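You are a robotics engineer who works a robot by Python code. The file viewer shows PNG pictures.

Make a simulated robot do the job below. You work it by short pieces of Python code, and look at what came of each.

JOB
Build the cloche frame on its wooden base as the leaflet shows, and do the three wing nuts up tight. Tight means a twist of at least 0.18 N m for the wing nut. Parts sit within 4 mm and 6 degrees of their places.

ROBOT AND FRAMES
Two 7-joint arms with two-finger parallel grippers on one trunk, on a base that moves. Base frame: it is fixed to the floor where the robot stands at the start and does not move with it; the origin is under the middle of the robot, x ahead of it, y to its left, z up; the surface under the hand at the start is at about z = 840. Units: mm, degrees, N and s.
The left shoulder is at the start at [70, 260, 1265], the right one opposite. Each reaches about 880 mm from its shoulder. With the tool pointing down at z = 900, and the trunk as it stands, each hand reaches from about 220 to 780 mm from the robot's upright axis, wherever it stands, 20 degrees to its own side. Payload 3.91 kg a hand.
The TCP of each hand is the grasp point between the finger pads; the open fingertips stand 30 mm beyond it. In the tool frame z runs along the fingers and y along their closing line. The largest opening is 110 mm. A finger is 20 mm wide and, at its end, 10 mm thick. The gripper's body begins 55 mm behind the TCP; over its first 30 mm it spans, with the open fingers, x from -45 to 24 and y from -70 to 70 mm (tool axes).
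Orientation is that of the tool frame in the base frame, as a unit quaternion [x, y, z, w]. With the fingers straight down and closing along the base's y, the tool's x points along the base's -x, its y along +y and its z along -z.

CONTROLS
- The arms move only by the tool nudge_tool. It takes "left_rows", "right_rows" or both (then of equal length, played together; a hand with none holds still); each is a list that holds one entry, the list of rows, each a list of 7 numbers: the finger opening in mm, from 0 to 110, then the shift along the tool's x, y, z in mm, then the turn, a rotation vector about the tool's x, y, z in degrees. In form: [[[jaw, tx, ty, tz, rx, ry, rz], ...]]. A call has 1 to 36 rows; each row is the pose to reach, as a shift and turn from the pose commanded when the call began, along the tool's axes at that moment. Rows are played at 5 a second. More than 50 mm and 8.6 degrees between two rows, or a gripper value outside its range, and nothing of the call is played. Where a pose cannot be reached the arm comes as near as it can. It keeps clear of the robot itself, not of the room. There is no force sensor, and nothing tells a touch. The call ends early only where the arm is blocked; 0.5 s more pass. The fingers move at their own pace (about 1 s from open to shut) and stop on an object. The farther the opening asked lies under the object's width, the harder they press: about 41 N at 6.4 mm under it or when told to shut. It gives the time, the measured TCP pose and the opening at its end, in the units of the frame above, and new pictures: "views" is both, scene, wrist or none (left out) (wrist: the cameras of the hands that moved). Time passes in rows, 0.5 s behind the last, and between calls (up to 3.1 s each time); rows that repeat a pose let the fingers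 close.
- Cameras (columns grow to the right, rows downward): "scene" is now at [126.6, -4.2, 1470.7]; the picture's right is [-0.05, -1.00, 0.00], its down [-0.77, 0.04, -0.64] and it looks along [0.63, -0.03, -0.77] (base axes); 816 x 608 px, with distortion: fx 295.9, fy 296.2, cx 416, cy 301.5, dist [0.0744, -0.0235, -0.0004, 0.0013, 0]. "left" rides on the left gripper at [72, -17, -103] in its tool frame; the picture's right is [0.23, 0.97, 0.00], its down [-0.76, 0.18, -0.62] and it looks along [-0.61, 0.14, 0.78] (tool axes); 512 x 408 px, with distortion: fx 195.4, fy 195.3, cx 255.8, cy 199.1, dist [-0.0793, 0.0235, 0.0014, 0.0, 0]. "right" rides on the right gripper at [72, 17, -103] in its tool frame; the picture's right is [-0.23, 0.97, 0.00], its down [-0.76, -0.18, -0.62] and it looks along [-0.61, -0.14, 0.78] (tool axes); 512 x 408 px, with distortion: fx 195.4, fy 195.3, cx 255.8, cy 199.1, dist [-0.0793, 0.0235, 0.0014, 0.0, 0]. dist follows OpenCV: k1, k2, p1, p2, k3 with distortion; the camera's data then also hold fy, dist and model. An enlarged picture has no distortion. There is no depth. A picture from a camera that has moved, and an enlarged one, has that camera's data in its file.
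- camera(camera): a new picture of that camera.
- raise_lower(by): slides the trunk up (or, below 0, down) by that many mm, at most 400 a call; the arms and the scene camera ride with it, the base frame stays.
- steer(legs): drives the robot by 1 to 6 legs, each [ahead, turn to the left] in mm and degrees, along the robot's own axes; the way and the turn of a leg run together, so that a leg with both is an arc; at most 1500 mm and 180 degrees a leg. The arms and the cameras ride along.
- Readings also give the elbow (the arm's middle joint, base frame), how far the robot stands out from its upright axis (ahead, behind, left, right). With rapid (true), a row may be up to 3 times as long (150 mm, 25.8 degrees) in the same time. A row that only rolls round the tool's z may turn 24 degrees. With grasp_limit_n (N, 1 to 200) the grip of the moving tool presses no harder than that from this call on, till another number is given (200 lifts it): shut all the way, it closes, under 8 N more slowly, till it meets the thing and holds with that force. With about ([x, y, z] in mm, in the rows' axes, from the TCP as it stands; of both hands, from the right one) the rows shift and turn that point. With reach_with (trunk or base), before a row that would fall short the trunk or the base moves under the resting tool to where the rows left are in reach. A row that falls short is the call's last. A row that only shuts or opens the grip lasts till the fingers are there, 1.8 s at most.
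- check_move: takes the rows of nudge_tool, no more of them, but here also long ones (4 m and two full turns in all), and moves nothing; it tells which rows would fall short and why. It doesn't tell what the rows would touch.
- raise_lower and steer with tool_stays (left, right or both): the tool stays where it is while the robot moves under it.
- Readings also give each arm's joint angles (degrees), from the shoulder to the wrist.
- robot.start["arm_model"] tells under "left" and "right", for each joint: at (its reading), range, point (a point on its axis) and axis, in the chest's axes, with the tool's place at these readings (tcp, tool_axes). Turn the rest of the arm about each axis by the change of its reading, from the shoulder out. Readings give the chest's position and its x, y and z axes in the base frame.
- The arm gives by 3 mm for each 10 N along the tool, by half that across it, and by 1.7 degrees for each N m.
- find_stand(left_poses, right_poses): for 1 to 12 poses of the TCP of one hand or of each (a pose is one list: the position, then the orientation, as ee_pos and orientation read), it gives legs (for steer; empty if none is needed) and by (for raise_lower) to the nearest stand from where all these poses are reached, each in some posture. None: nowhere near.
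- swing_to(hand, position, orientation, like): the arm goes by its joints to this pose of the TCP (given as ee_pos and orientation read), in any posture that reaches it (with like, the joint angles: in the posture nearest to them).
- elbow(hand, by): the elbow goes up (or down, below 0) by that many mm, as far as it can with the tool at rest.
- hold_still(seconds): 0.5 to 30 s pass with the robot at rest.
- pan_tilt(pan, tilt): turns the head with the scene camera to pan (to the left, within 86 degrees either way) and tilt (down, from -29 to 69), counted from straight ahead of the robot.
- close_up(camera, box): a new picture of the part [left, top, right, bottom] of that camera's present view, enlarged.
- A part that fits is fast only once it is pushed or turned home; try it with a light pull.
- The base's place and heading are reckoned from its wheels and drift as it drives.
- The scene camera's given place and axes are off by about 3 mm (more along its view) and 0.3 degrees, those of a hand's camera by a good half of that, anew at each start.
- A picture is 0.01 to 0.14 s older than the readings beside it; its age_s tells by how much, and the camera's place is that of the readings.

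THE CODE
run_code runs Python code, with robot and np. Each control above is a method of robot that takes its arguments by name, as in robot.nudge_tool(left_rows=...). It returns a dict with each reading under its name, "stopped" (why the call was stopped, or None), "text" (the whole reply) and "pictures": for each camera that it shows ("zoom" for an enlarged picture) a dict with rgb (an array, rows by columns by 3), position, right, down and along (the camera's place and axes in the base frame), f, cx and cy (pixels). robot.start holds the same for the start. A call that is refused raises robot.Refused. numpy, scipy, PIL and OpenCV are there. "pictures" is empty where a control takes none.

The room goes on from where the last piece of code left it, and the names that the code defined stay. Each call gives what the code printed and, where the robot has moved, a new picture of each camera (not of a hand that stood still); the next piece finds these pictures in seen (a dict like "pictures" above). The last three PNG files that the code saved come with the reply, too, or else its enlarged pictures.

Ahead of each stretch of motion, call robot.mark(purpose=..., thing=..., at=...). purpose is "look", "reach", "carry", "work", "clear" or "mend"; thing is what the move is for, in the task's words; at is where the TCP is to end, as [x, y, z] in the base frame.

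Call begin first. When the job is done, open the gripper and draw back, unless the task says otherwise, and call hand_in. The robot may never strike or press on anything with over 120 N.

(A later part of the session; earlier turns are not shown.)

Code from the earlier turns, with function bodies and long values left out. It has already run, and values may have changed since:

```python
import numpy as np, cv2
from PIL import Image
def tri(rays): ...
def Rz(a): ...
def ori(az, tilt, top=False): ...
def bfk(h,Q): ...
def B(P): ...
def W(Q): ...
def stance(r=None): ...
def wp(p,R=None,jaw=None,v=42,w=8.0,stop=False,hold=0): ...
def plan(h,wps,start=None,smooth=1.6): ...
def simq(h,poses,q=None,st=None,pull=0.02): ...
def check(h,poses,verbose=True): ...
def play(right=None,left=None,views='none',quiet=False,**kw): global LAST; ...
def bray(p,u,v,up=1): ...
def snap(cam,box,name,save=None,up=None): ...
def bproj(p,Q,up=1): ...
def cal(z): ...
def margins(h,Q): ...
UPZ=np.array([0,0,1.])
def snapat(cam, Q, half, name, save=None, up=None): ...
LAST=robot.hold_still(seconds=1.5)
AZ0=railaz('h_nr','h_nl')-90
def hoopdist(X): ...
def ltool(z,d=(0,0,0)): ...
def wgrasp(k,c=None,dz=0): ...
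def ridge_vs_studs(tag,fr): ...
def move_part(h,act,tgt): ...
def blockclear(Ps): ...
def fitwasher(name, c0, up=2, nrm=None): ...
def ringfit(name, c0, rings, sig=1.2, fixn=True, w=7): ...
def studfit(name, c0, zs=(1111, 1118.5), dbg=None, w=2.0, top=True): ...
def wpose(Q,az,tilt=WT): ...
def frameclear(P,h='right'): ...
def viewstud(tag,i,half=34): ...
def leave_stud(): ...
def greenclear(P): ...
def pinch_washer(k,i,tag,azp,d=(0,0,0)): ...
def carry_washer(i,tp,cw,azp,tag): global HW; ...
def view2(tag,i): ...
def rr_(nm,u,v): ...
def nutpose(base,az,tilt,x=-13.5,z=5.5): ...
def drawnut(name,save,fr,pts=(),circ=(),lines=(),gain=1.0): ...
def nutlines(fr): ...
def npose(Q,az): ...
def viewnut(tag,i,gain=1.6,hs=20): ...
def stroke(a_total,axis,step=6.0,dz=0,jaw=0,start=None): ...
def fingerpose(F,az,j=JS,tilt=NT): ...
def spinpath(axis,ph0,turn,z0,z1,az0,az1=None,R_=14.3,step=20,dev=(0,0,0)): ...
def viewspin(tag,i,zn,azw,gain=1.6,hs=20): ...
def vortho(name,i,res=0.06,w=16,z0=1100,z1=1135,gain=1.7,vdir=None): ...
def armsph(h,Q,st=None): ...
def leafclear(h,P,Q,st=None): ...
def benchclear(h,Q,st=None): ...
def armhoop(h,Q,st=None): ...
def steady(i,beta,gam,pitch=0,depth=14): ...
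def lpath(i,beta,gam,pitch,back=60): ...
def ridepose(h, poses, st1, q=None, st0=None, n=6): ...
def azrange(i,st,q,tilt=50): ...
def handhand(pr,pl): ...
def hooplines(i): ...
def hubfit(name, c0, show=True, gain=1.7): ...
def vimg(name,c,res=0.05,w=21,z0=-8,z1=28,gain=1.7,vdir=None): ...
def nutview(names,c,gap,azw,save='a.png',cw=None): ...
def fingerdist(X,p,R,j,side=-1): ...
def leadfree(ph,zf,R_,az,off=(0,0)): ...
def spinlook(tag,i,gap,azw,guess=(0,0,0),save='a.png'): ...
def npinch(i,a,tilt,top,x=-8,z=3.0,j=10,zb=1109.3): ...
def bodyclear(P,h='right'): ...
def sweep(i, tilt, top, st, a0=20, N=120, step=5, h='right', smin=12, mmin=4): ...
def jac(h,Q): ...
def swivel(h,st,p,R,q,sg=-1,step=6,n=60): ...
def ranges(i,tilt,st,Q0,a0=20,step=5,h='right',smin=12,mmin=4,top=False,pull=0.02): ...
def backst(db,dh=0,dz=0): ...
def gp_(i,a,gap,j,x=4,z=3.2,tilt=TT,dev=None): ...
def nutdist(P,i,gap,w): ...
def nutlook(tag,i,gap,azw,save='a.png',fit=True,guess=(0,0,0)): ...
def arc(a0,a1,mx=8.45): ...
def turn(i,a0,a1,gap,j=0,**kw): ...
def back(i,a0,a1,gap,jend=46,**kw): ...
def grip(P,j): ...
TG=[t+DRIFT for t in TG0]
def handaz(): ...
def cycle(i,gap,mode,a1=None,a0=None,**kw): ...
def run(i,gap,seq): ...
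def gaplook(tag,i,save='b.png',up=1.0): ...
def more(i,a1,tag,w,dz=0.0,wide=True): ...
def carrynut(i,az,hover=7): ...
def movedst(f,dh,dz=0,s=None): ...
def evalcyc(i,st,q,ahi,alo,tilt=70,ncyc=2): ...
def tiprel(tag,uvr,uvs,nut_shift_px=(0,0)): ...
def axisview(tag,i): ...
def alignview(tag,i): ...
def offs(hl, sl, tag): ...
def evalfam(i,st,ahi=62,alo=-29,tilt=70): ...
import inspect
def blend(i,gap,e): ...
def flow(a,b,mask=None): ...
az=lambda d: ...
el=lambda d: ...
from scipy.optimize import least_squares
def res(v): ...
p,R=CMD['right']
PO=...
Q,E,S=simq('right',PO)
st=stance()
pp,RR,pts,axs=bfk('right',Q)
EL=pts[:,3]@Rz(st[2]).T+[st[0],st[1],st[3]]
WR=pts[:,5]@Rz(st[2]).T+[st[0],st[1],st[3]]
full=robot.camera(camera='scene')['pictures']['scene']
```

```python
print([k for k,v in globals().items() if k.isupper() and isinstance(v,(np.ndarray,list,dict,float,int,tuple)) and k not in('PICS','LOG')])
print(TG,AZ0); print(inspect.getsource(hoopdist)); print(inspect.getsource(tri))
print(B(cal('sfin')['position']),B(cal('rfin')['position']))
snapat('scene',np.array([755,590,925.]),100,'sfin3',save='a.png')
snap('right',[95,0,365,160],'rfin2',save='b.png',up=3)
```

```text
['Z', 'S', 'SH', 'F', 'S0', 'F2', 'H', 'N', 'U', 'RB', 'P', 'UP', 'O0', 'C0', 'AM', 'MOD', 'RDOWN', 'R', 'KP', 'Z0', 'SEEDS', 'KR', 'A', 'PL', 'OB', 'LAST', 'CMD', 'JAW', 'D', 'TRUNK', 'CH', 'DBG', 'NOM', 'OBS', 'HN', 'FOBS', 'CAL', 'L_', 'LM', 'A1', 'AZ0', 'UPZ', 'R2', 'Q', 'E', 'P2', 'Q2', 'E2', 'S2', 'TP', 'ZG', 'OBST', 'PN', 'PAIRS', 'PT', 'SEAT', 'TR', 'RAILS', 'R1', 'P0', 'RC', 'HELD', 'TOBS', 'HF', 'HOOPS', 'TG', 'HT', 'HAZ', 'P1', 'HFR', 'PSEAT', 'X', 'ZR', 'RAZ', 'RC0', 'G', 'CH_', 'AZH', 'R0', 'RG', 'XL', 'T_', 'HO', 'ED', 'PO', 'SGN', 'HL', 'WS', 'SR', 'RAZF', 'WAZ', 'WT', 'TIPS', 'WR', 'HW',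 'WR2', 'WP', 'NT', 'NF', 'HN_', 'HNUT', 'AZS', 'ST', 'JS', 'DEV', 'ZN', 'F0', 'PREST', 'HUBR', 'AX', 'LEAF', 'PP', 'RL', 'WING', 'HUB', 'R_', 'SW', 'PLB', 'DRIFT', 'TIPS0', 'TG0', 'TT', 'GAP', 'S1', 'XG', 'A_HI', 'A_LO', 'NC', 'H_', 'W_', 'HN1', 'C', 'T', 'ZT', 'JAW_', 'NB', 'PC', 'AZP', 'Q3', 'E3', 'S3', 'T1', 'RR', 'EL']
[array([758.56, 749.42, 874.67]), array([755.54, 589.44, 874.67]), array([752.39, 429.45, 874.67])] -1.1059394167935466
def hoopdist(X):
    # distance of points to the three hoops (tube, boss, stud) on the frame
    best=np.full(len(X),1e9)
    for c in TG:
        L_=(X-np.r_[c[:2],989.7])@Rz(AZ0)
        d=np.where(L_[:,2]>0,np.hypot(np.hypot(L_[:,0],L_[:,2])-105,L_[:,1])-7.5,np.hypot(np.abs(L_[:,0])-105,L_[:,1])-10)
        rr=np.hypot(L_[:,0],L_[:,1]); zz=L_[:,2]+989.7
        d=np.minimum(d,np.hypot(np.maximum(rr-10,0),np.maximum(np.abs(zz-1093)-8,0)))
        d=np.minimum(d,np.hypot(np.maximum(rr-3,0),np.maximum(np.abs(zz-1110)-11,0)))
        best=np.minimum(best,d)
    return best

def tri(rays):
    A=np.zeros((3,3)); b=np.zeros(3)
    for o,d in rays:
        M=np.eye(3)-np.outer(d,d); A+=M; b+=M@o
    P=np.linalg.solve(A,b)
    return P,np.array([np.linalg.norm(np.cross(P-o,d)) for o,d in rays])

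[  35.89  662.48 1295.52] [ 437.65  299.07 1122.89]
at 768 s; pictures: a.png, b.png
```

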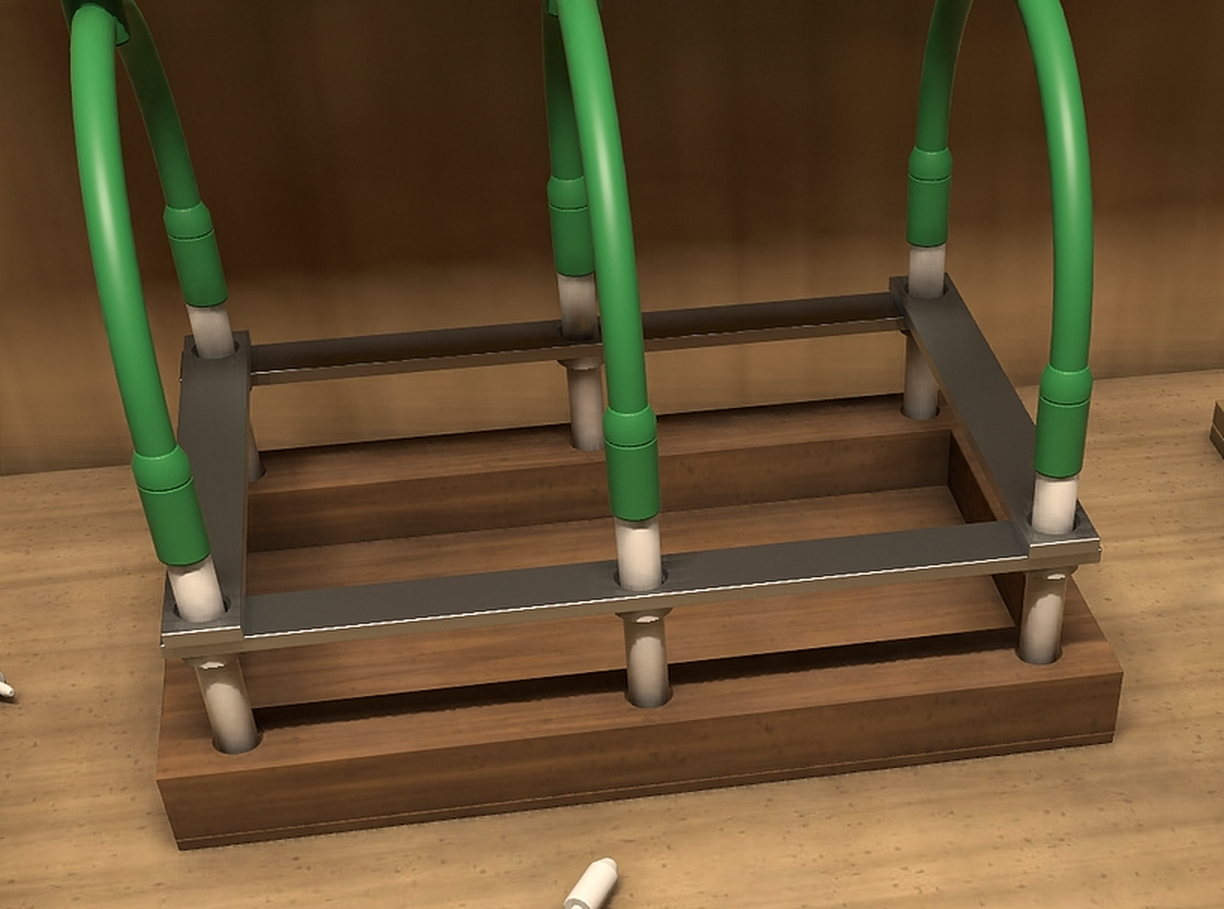

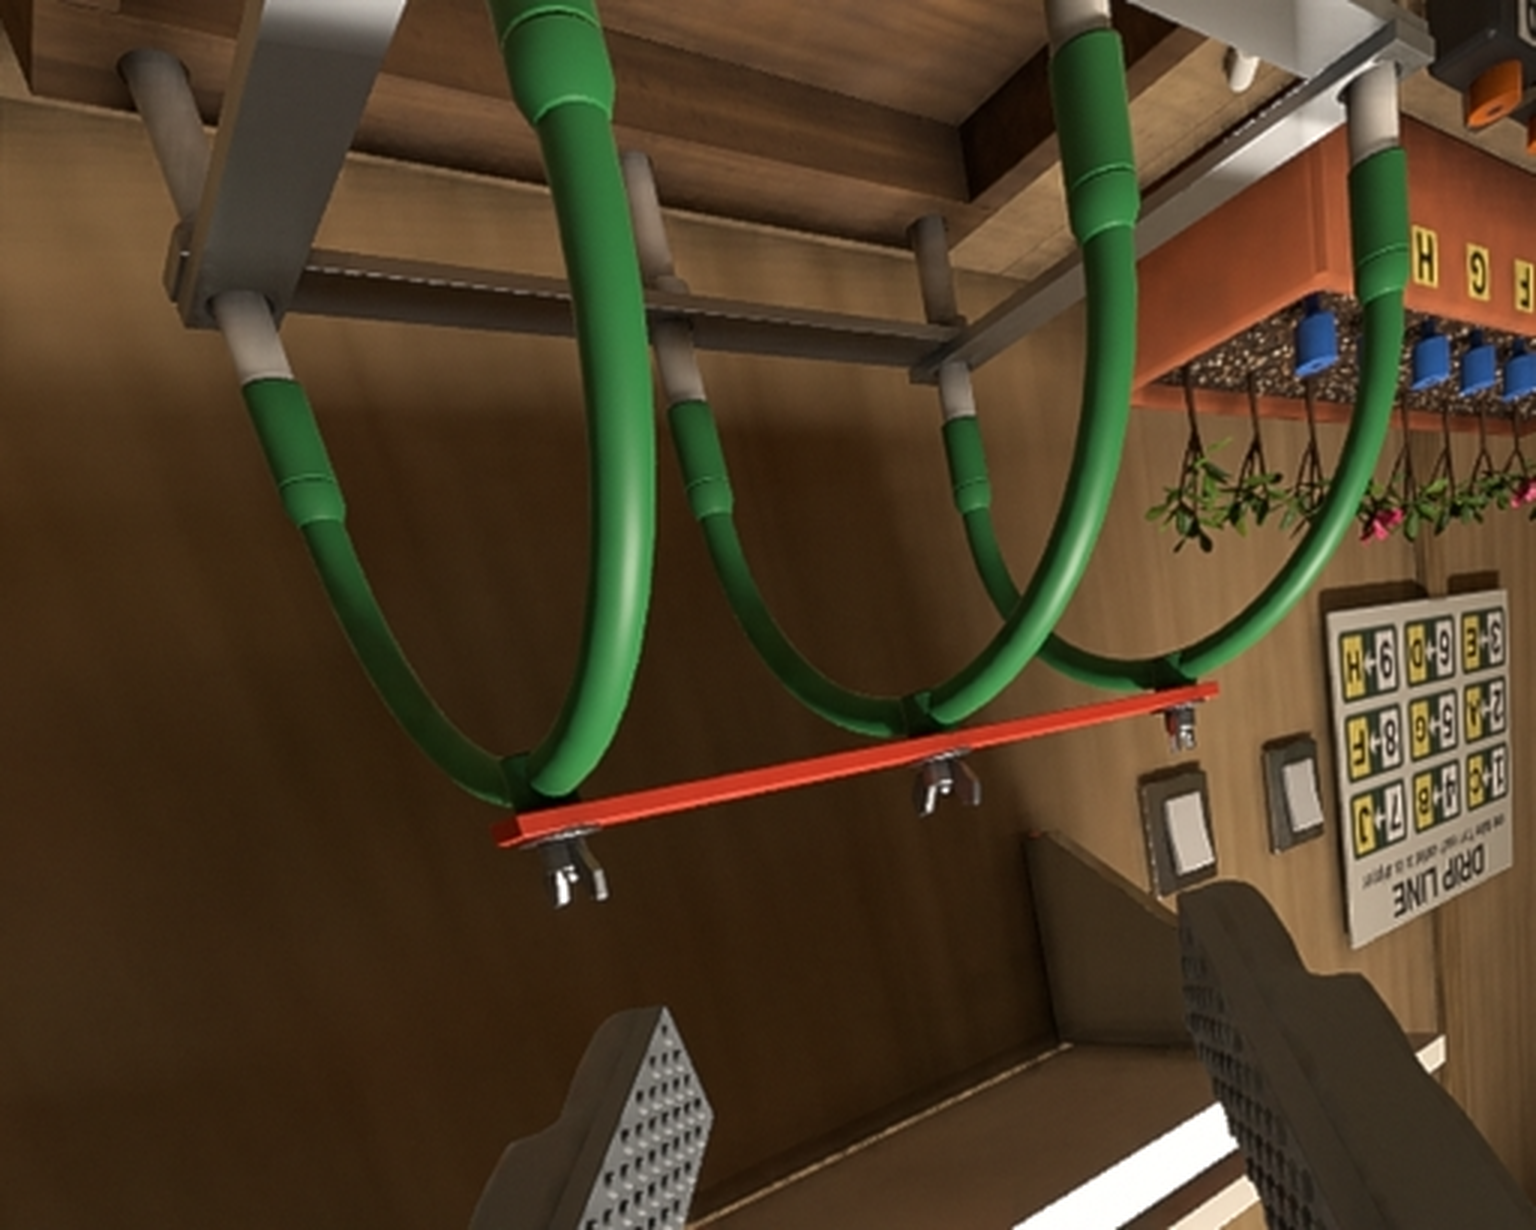

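```python
def atz(nm,uv,z):
    c=cal(nm); o,d=bray(c,*uv,c['up']); return o+d*(z-o[2])/d[2]
holes={(-1,0):(238,739),(-1,1):(650,694),(-1,2):(1040,651),(1,1):(589,443),(1,2):(921,412)}
Hh={k:atz('sfin3',v,874.67) for k,v in holes.items()}
def nom(v,s,i,z): return np.r_[v[:2],0]+Rz(v[2])@[105*s,160*(1-i),0]+UPZ*z
s=least_squares(lambda v:np.concatenate([(nom(v,*k,874.67)-X_)[:2] for k,X_ in Hh.items()]),[755,590,-1]); v=s.x; print(v.round(1),s.fun.round(1))
for i,uv in enumerate(((196,180.5),(582,156),(947,135))): print('washer',i,(atz('sfin',uv,1109.3)-nom(v,0,i,1109.3)).round(1))
def overlay(nm,save,v):
    c=cal(nm); up=c['up']; im=cv2.resize(c['rgb'],None,fx=up,fy=up,interpolation=cv2.INTER_CUBIC); a=np.radians(np.arange(0,360,15)); pts_=[]
    for i in range(3):
        for s_ in(-1,1):
            for z,r in((874.67,9),(960,10)): pts_+=list(nom(v,s_,i,z)+np.c_[np.cos(a),np.sin(a),0*a]*r)
        for t in np.radians(np.arange(0,181,6)): pts_.append(nom(v,np.cos(t),i,989.7+105*np.sin(t)))
        pts_+=list(nom(v,0,i,1109.3)+np.c_[np.cos(a),np.sin(a),0*a]*12.5); pts_.append(nom(v,0,i,1121))
    for q_ in bproj(c,np.array(pts_)): cv2.circle(im,tuple(int(round((x+.5)*up-.5)) for x in q_),1,(255,255,0),-1)
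    Image.fromarray(im).save(save)
overlay('sfin','a.png',v); overlay('rfin2','b.png',v)
```

```text
[754.8 591.9  -1.1] [-1.   0.3 -0.9  0.4 -1.   0.4  1.6 -0.8  1.3 -0.3]
washer 0 [-3.6 -1.9  0. ]
washer 1 [-0.8  0.6  0. ]
washer 2 [-1.   1.9  0. ]
at 768 s; pictures: a.png, b.png
```

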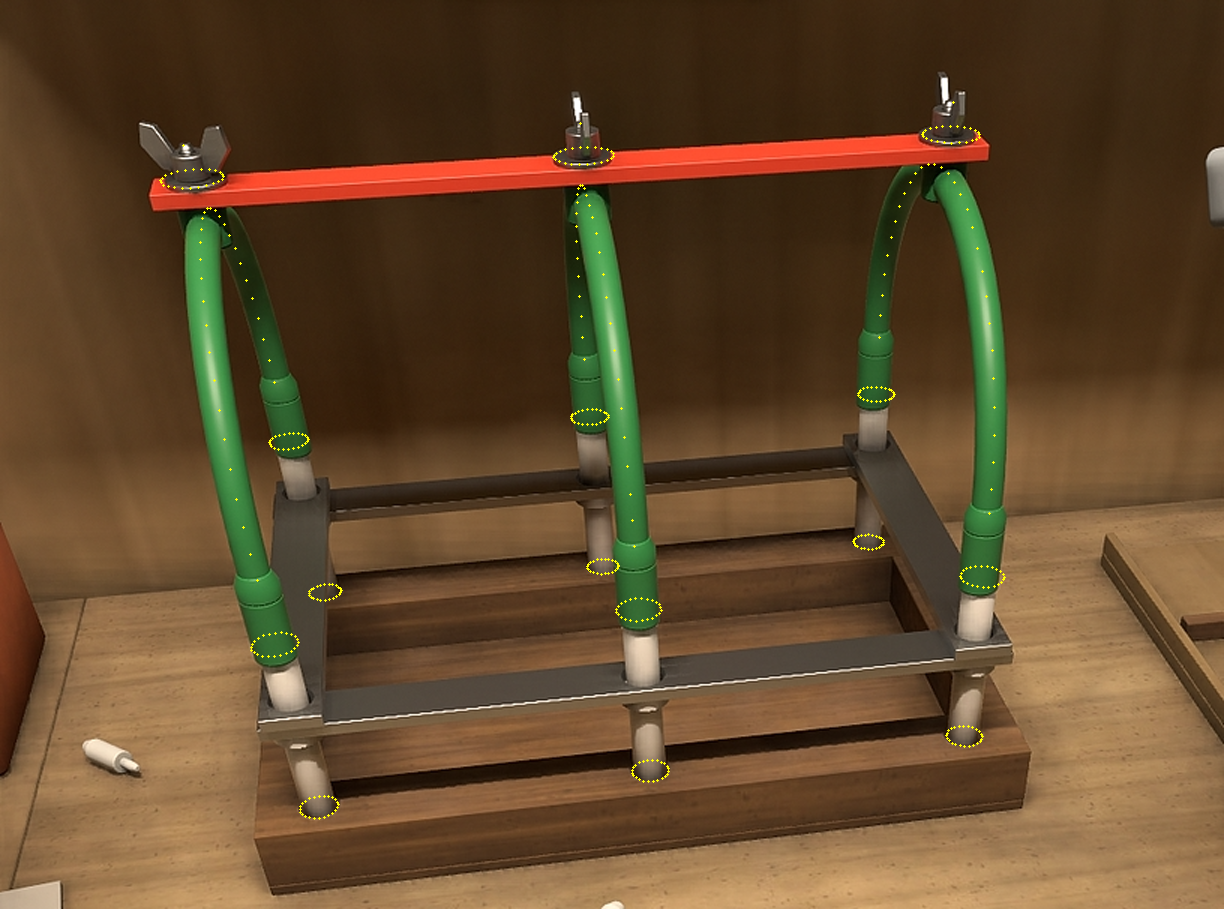

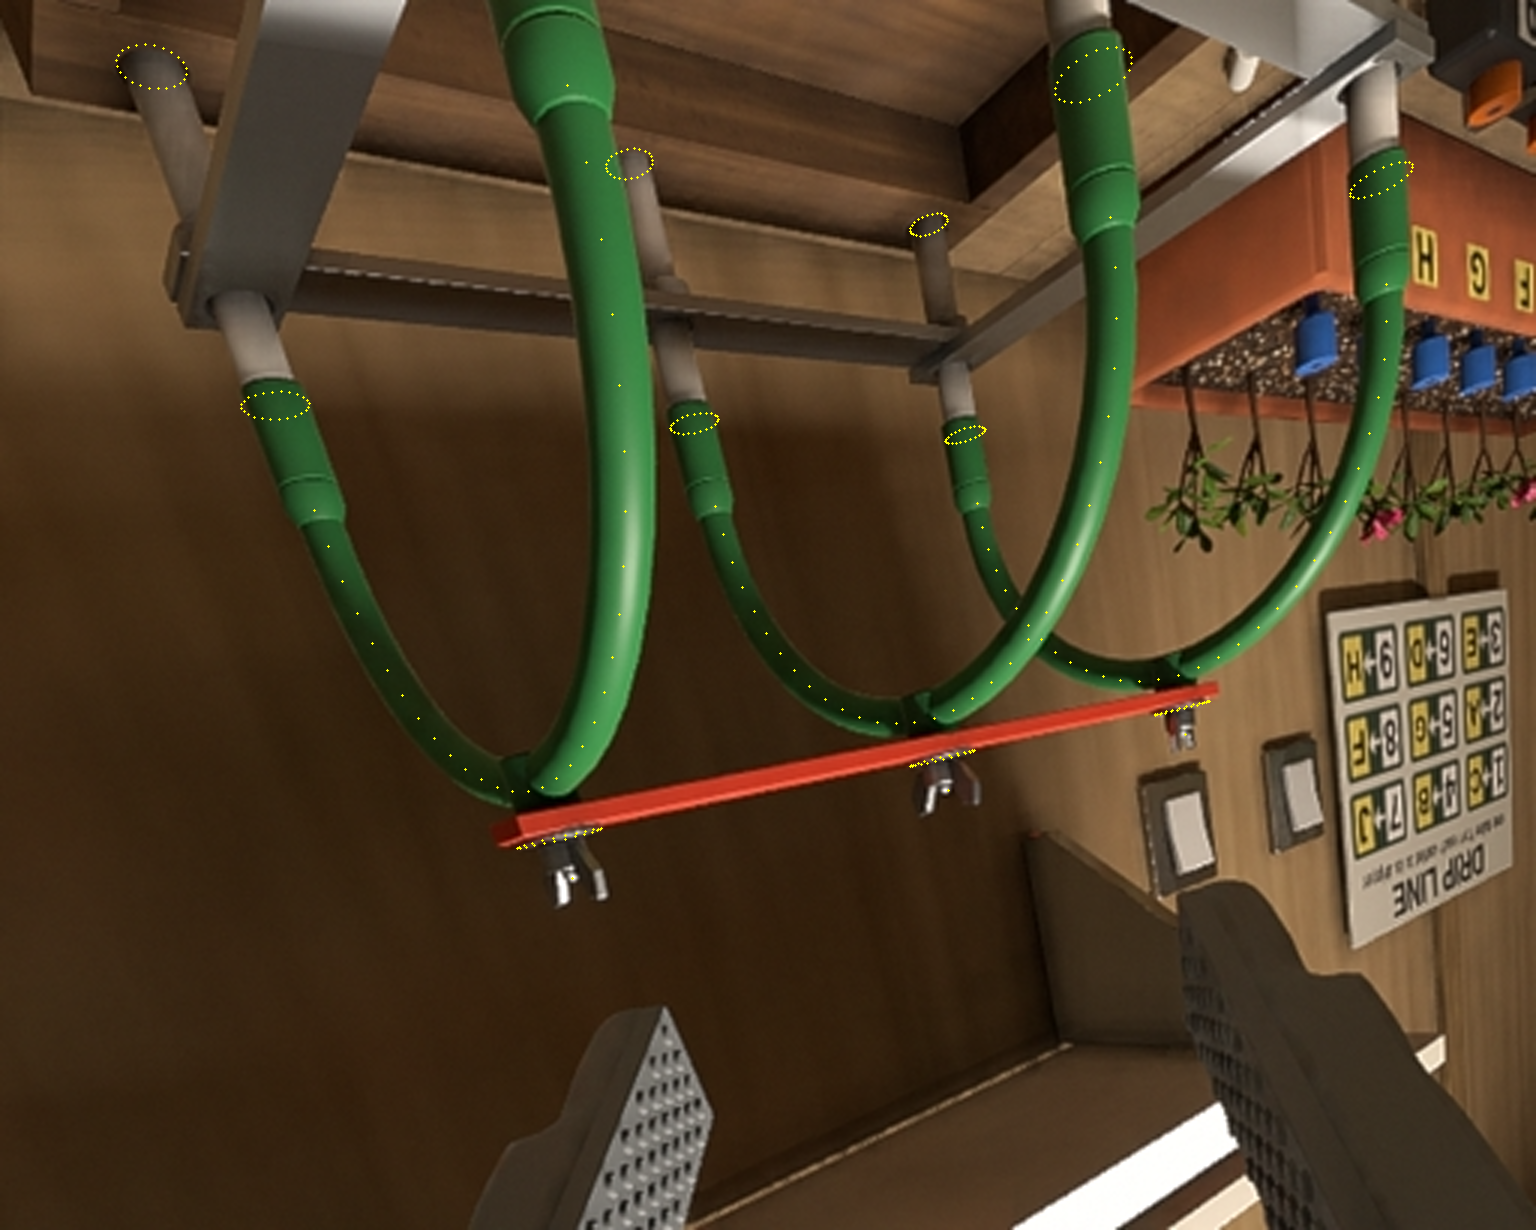

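```python
snap('scene',[0,140,280,350],'leaf_end',save='a.png'); snap('scene',[470,130,760,340],'tray_end',save='b.png'); print(LAST['left_opening'],LAST['right_opening'])
```

```text
30.1 69.9
at 768 s; pictures: a.png, b.png
```

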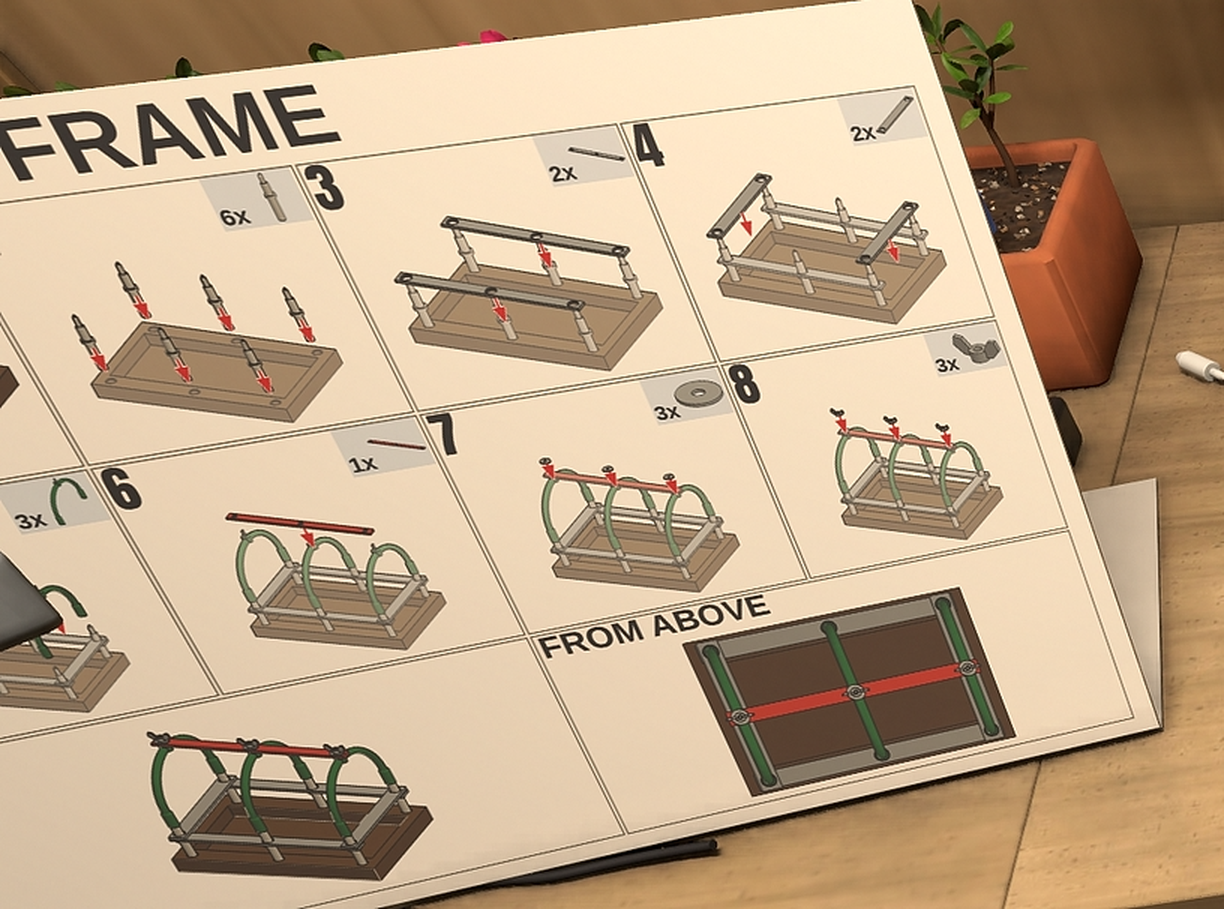

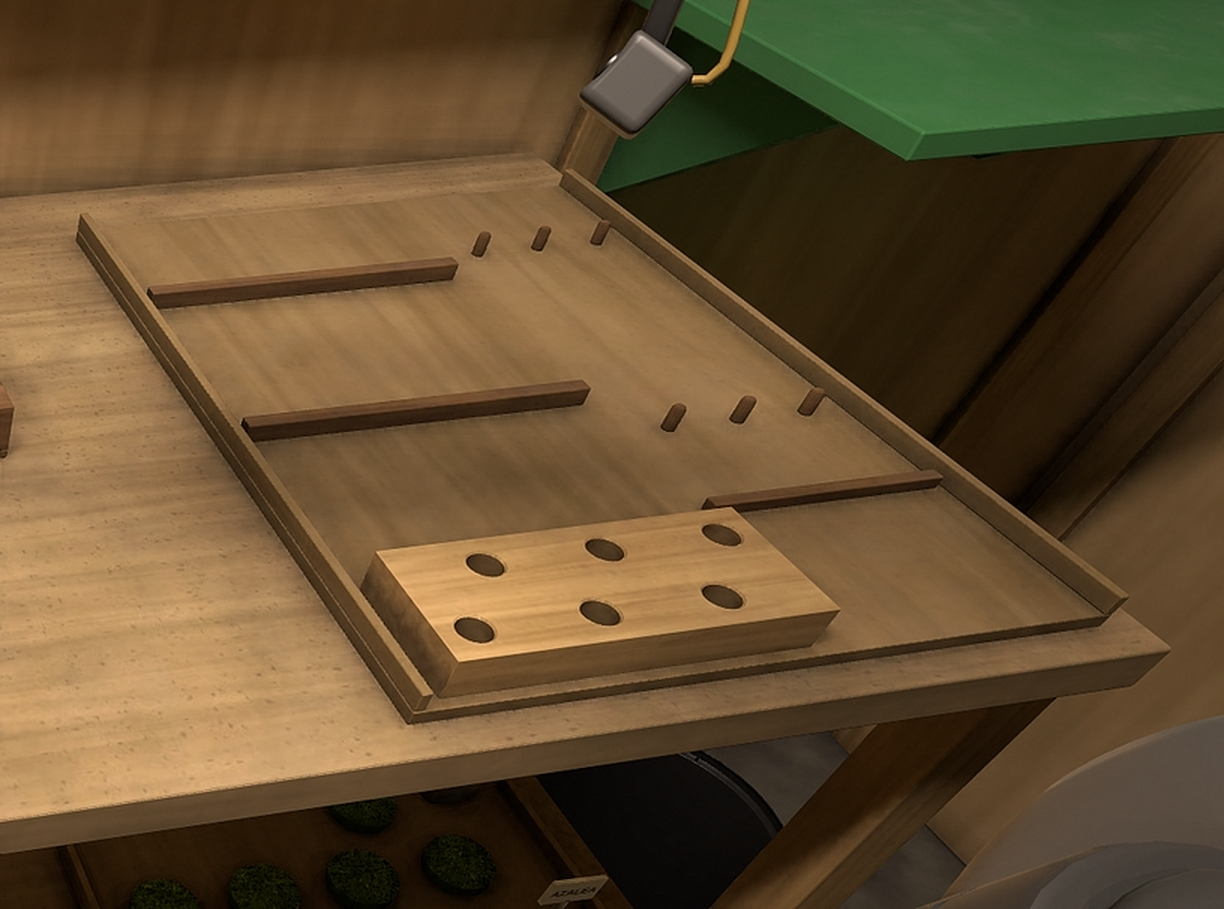

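Request:
hand_in()

```text
Handed in.
```

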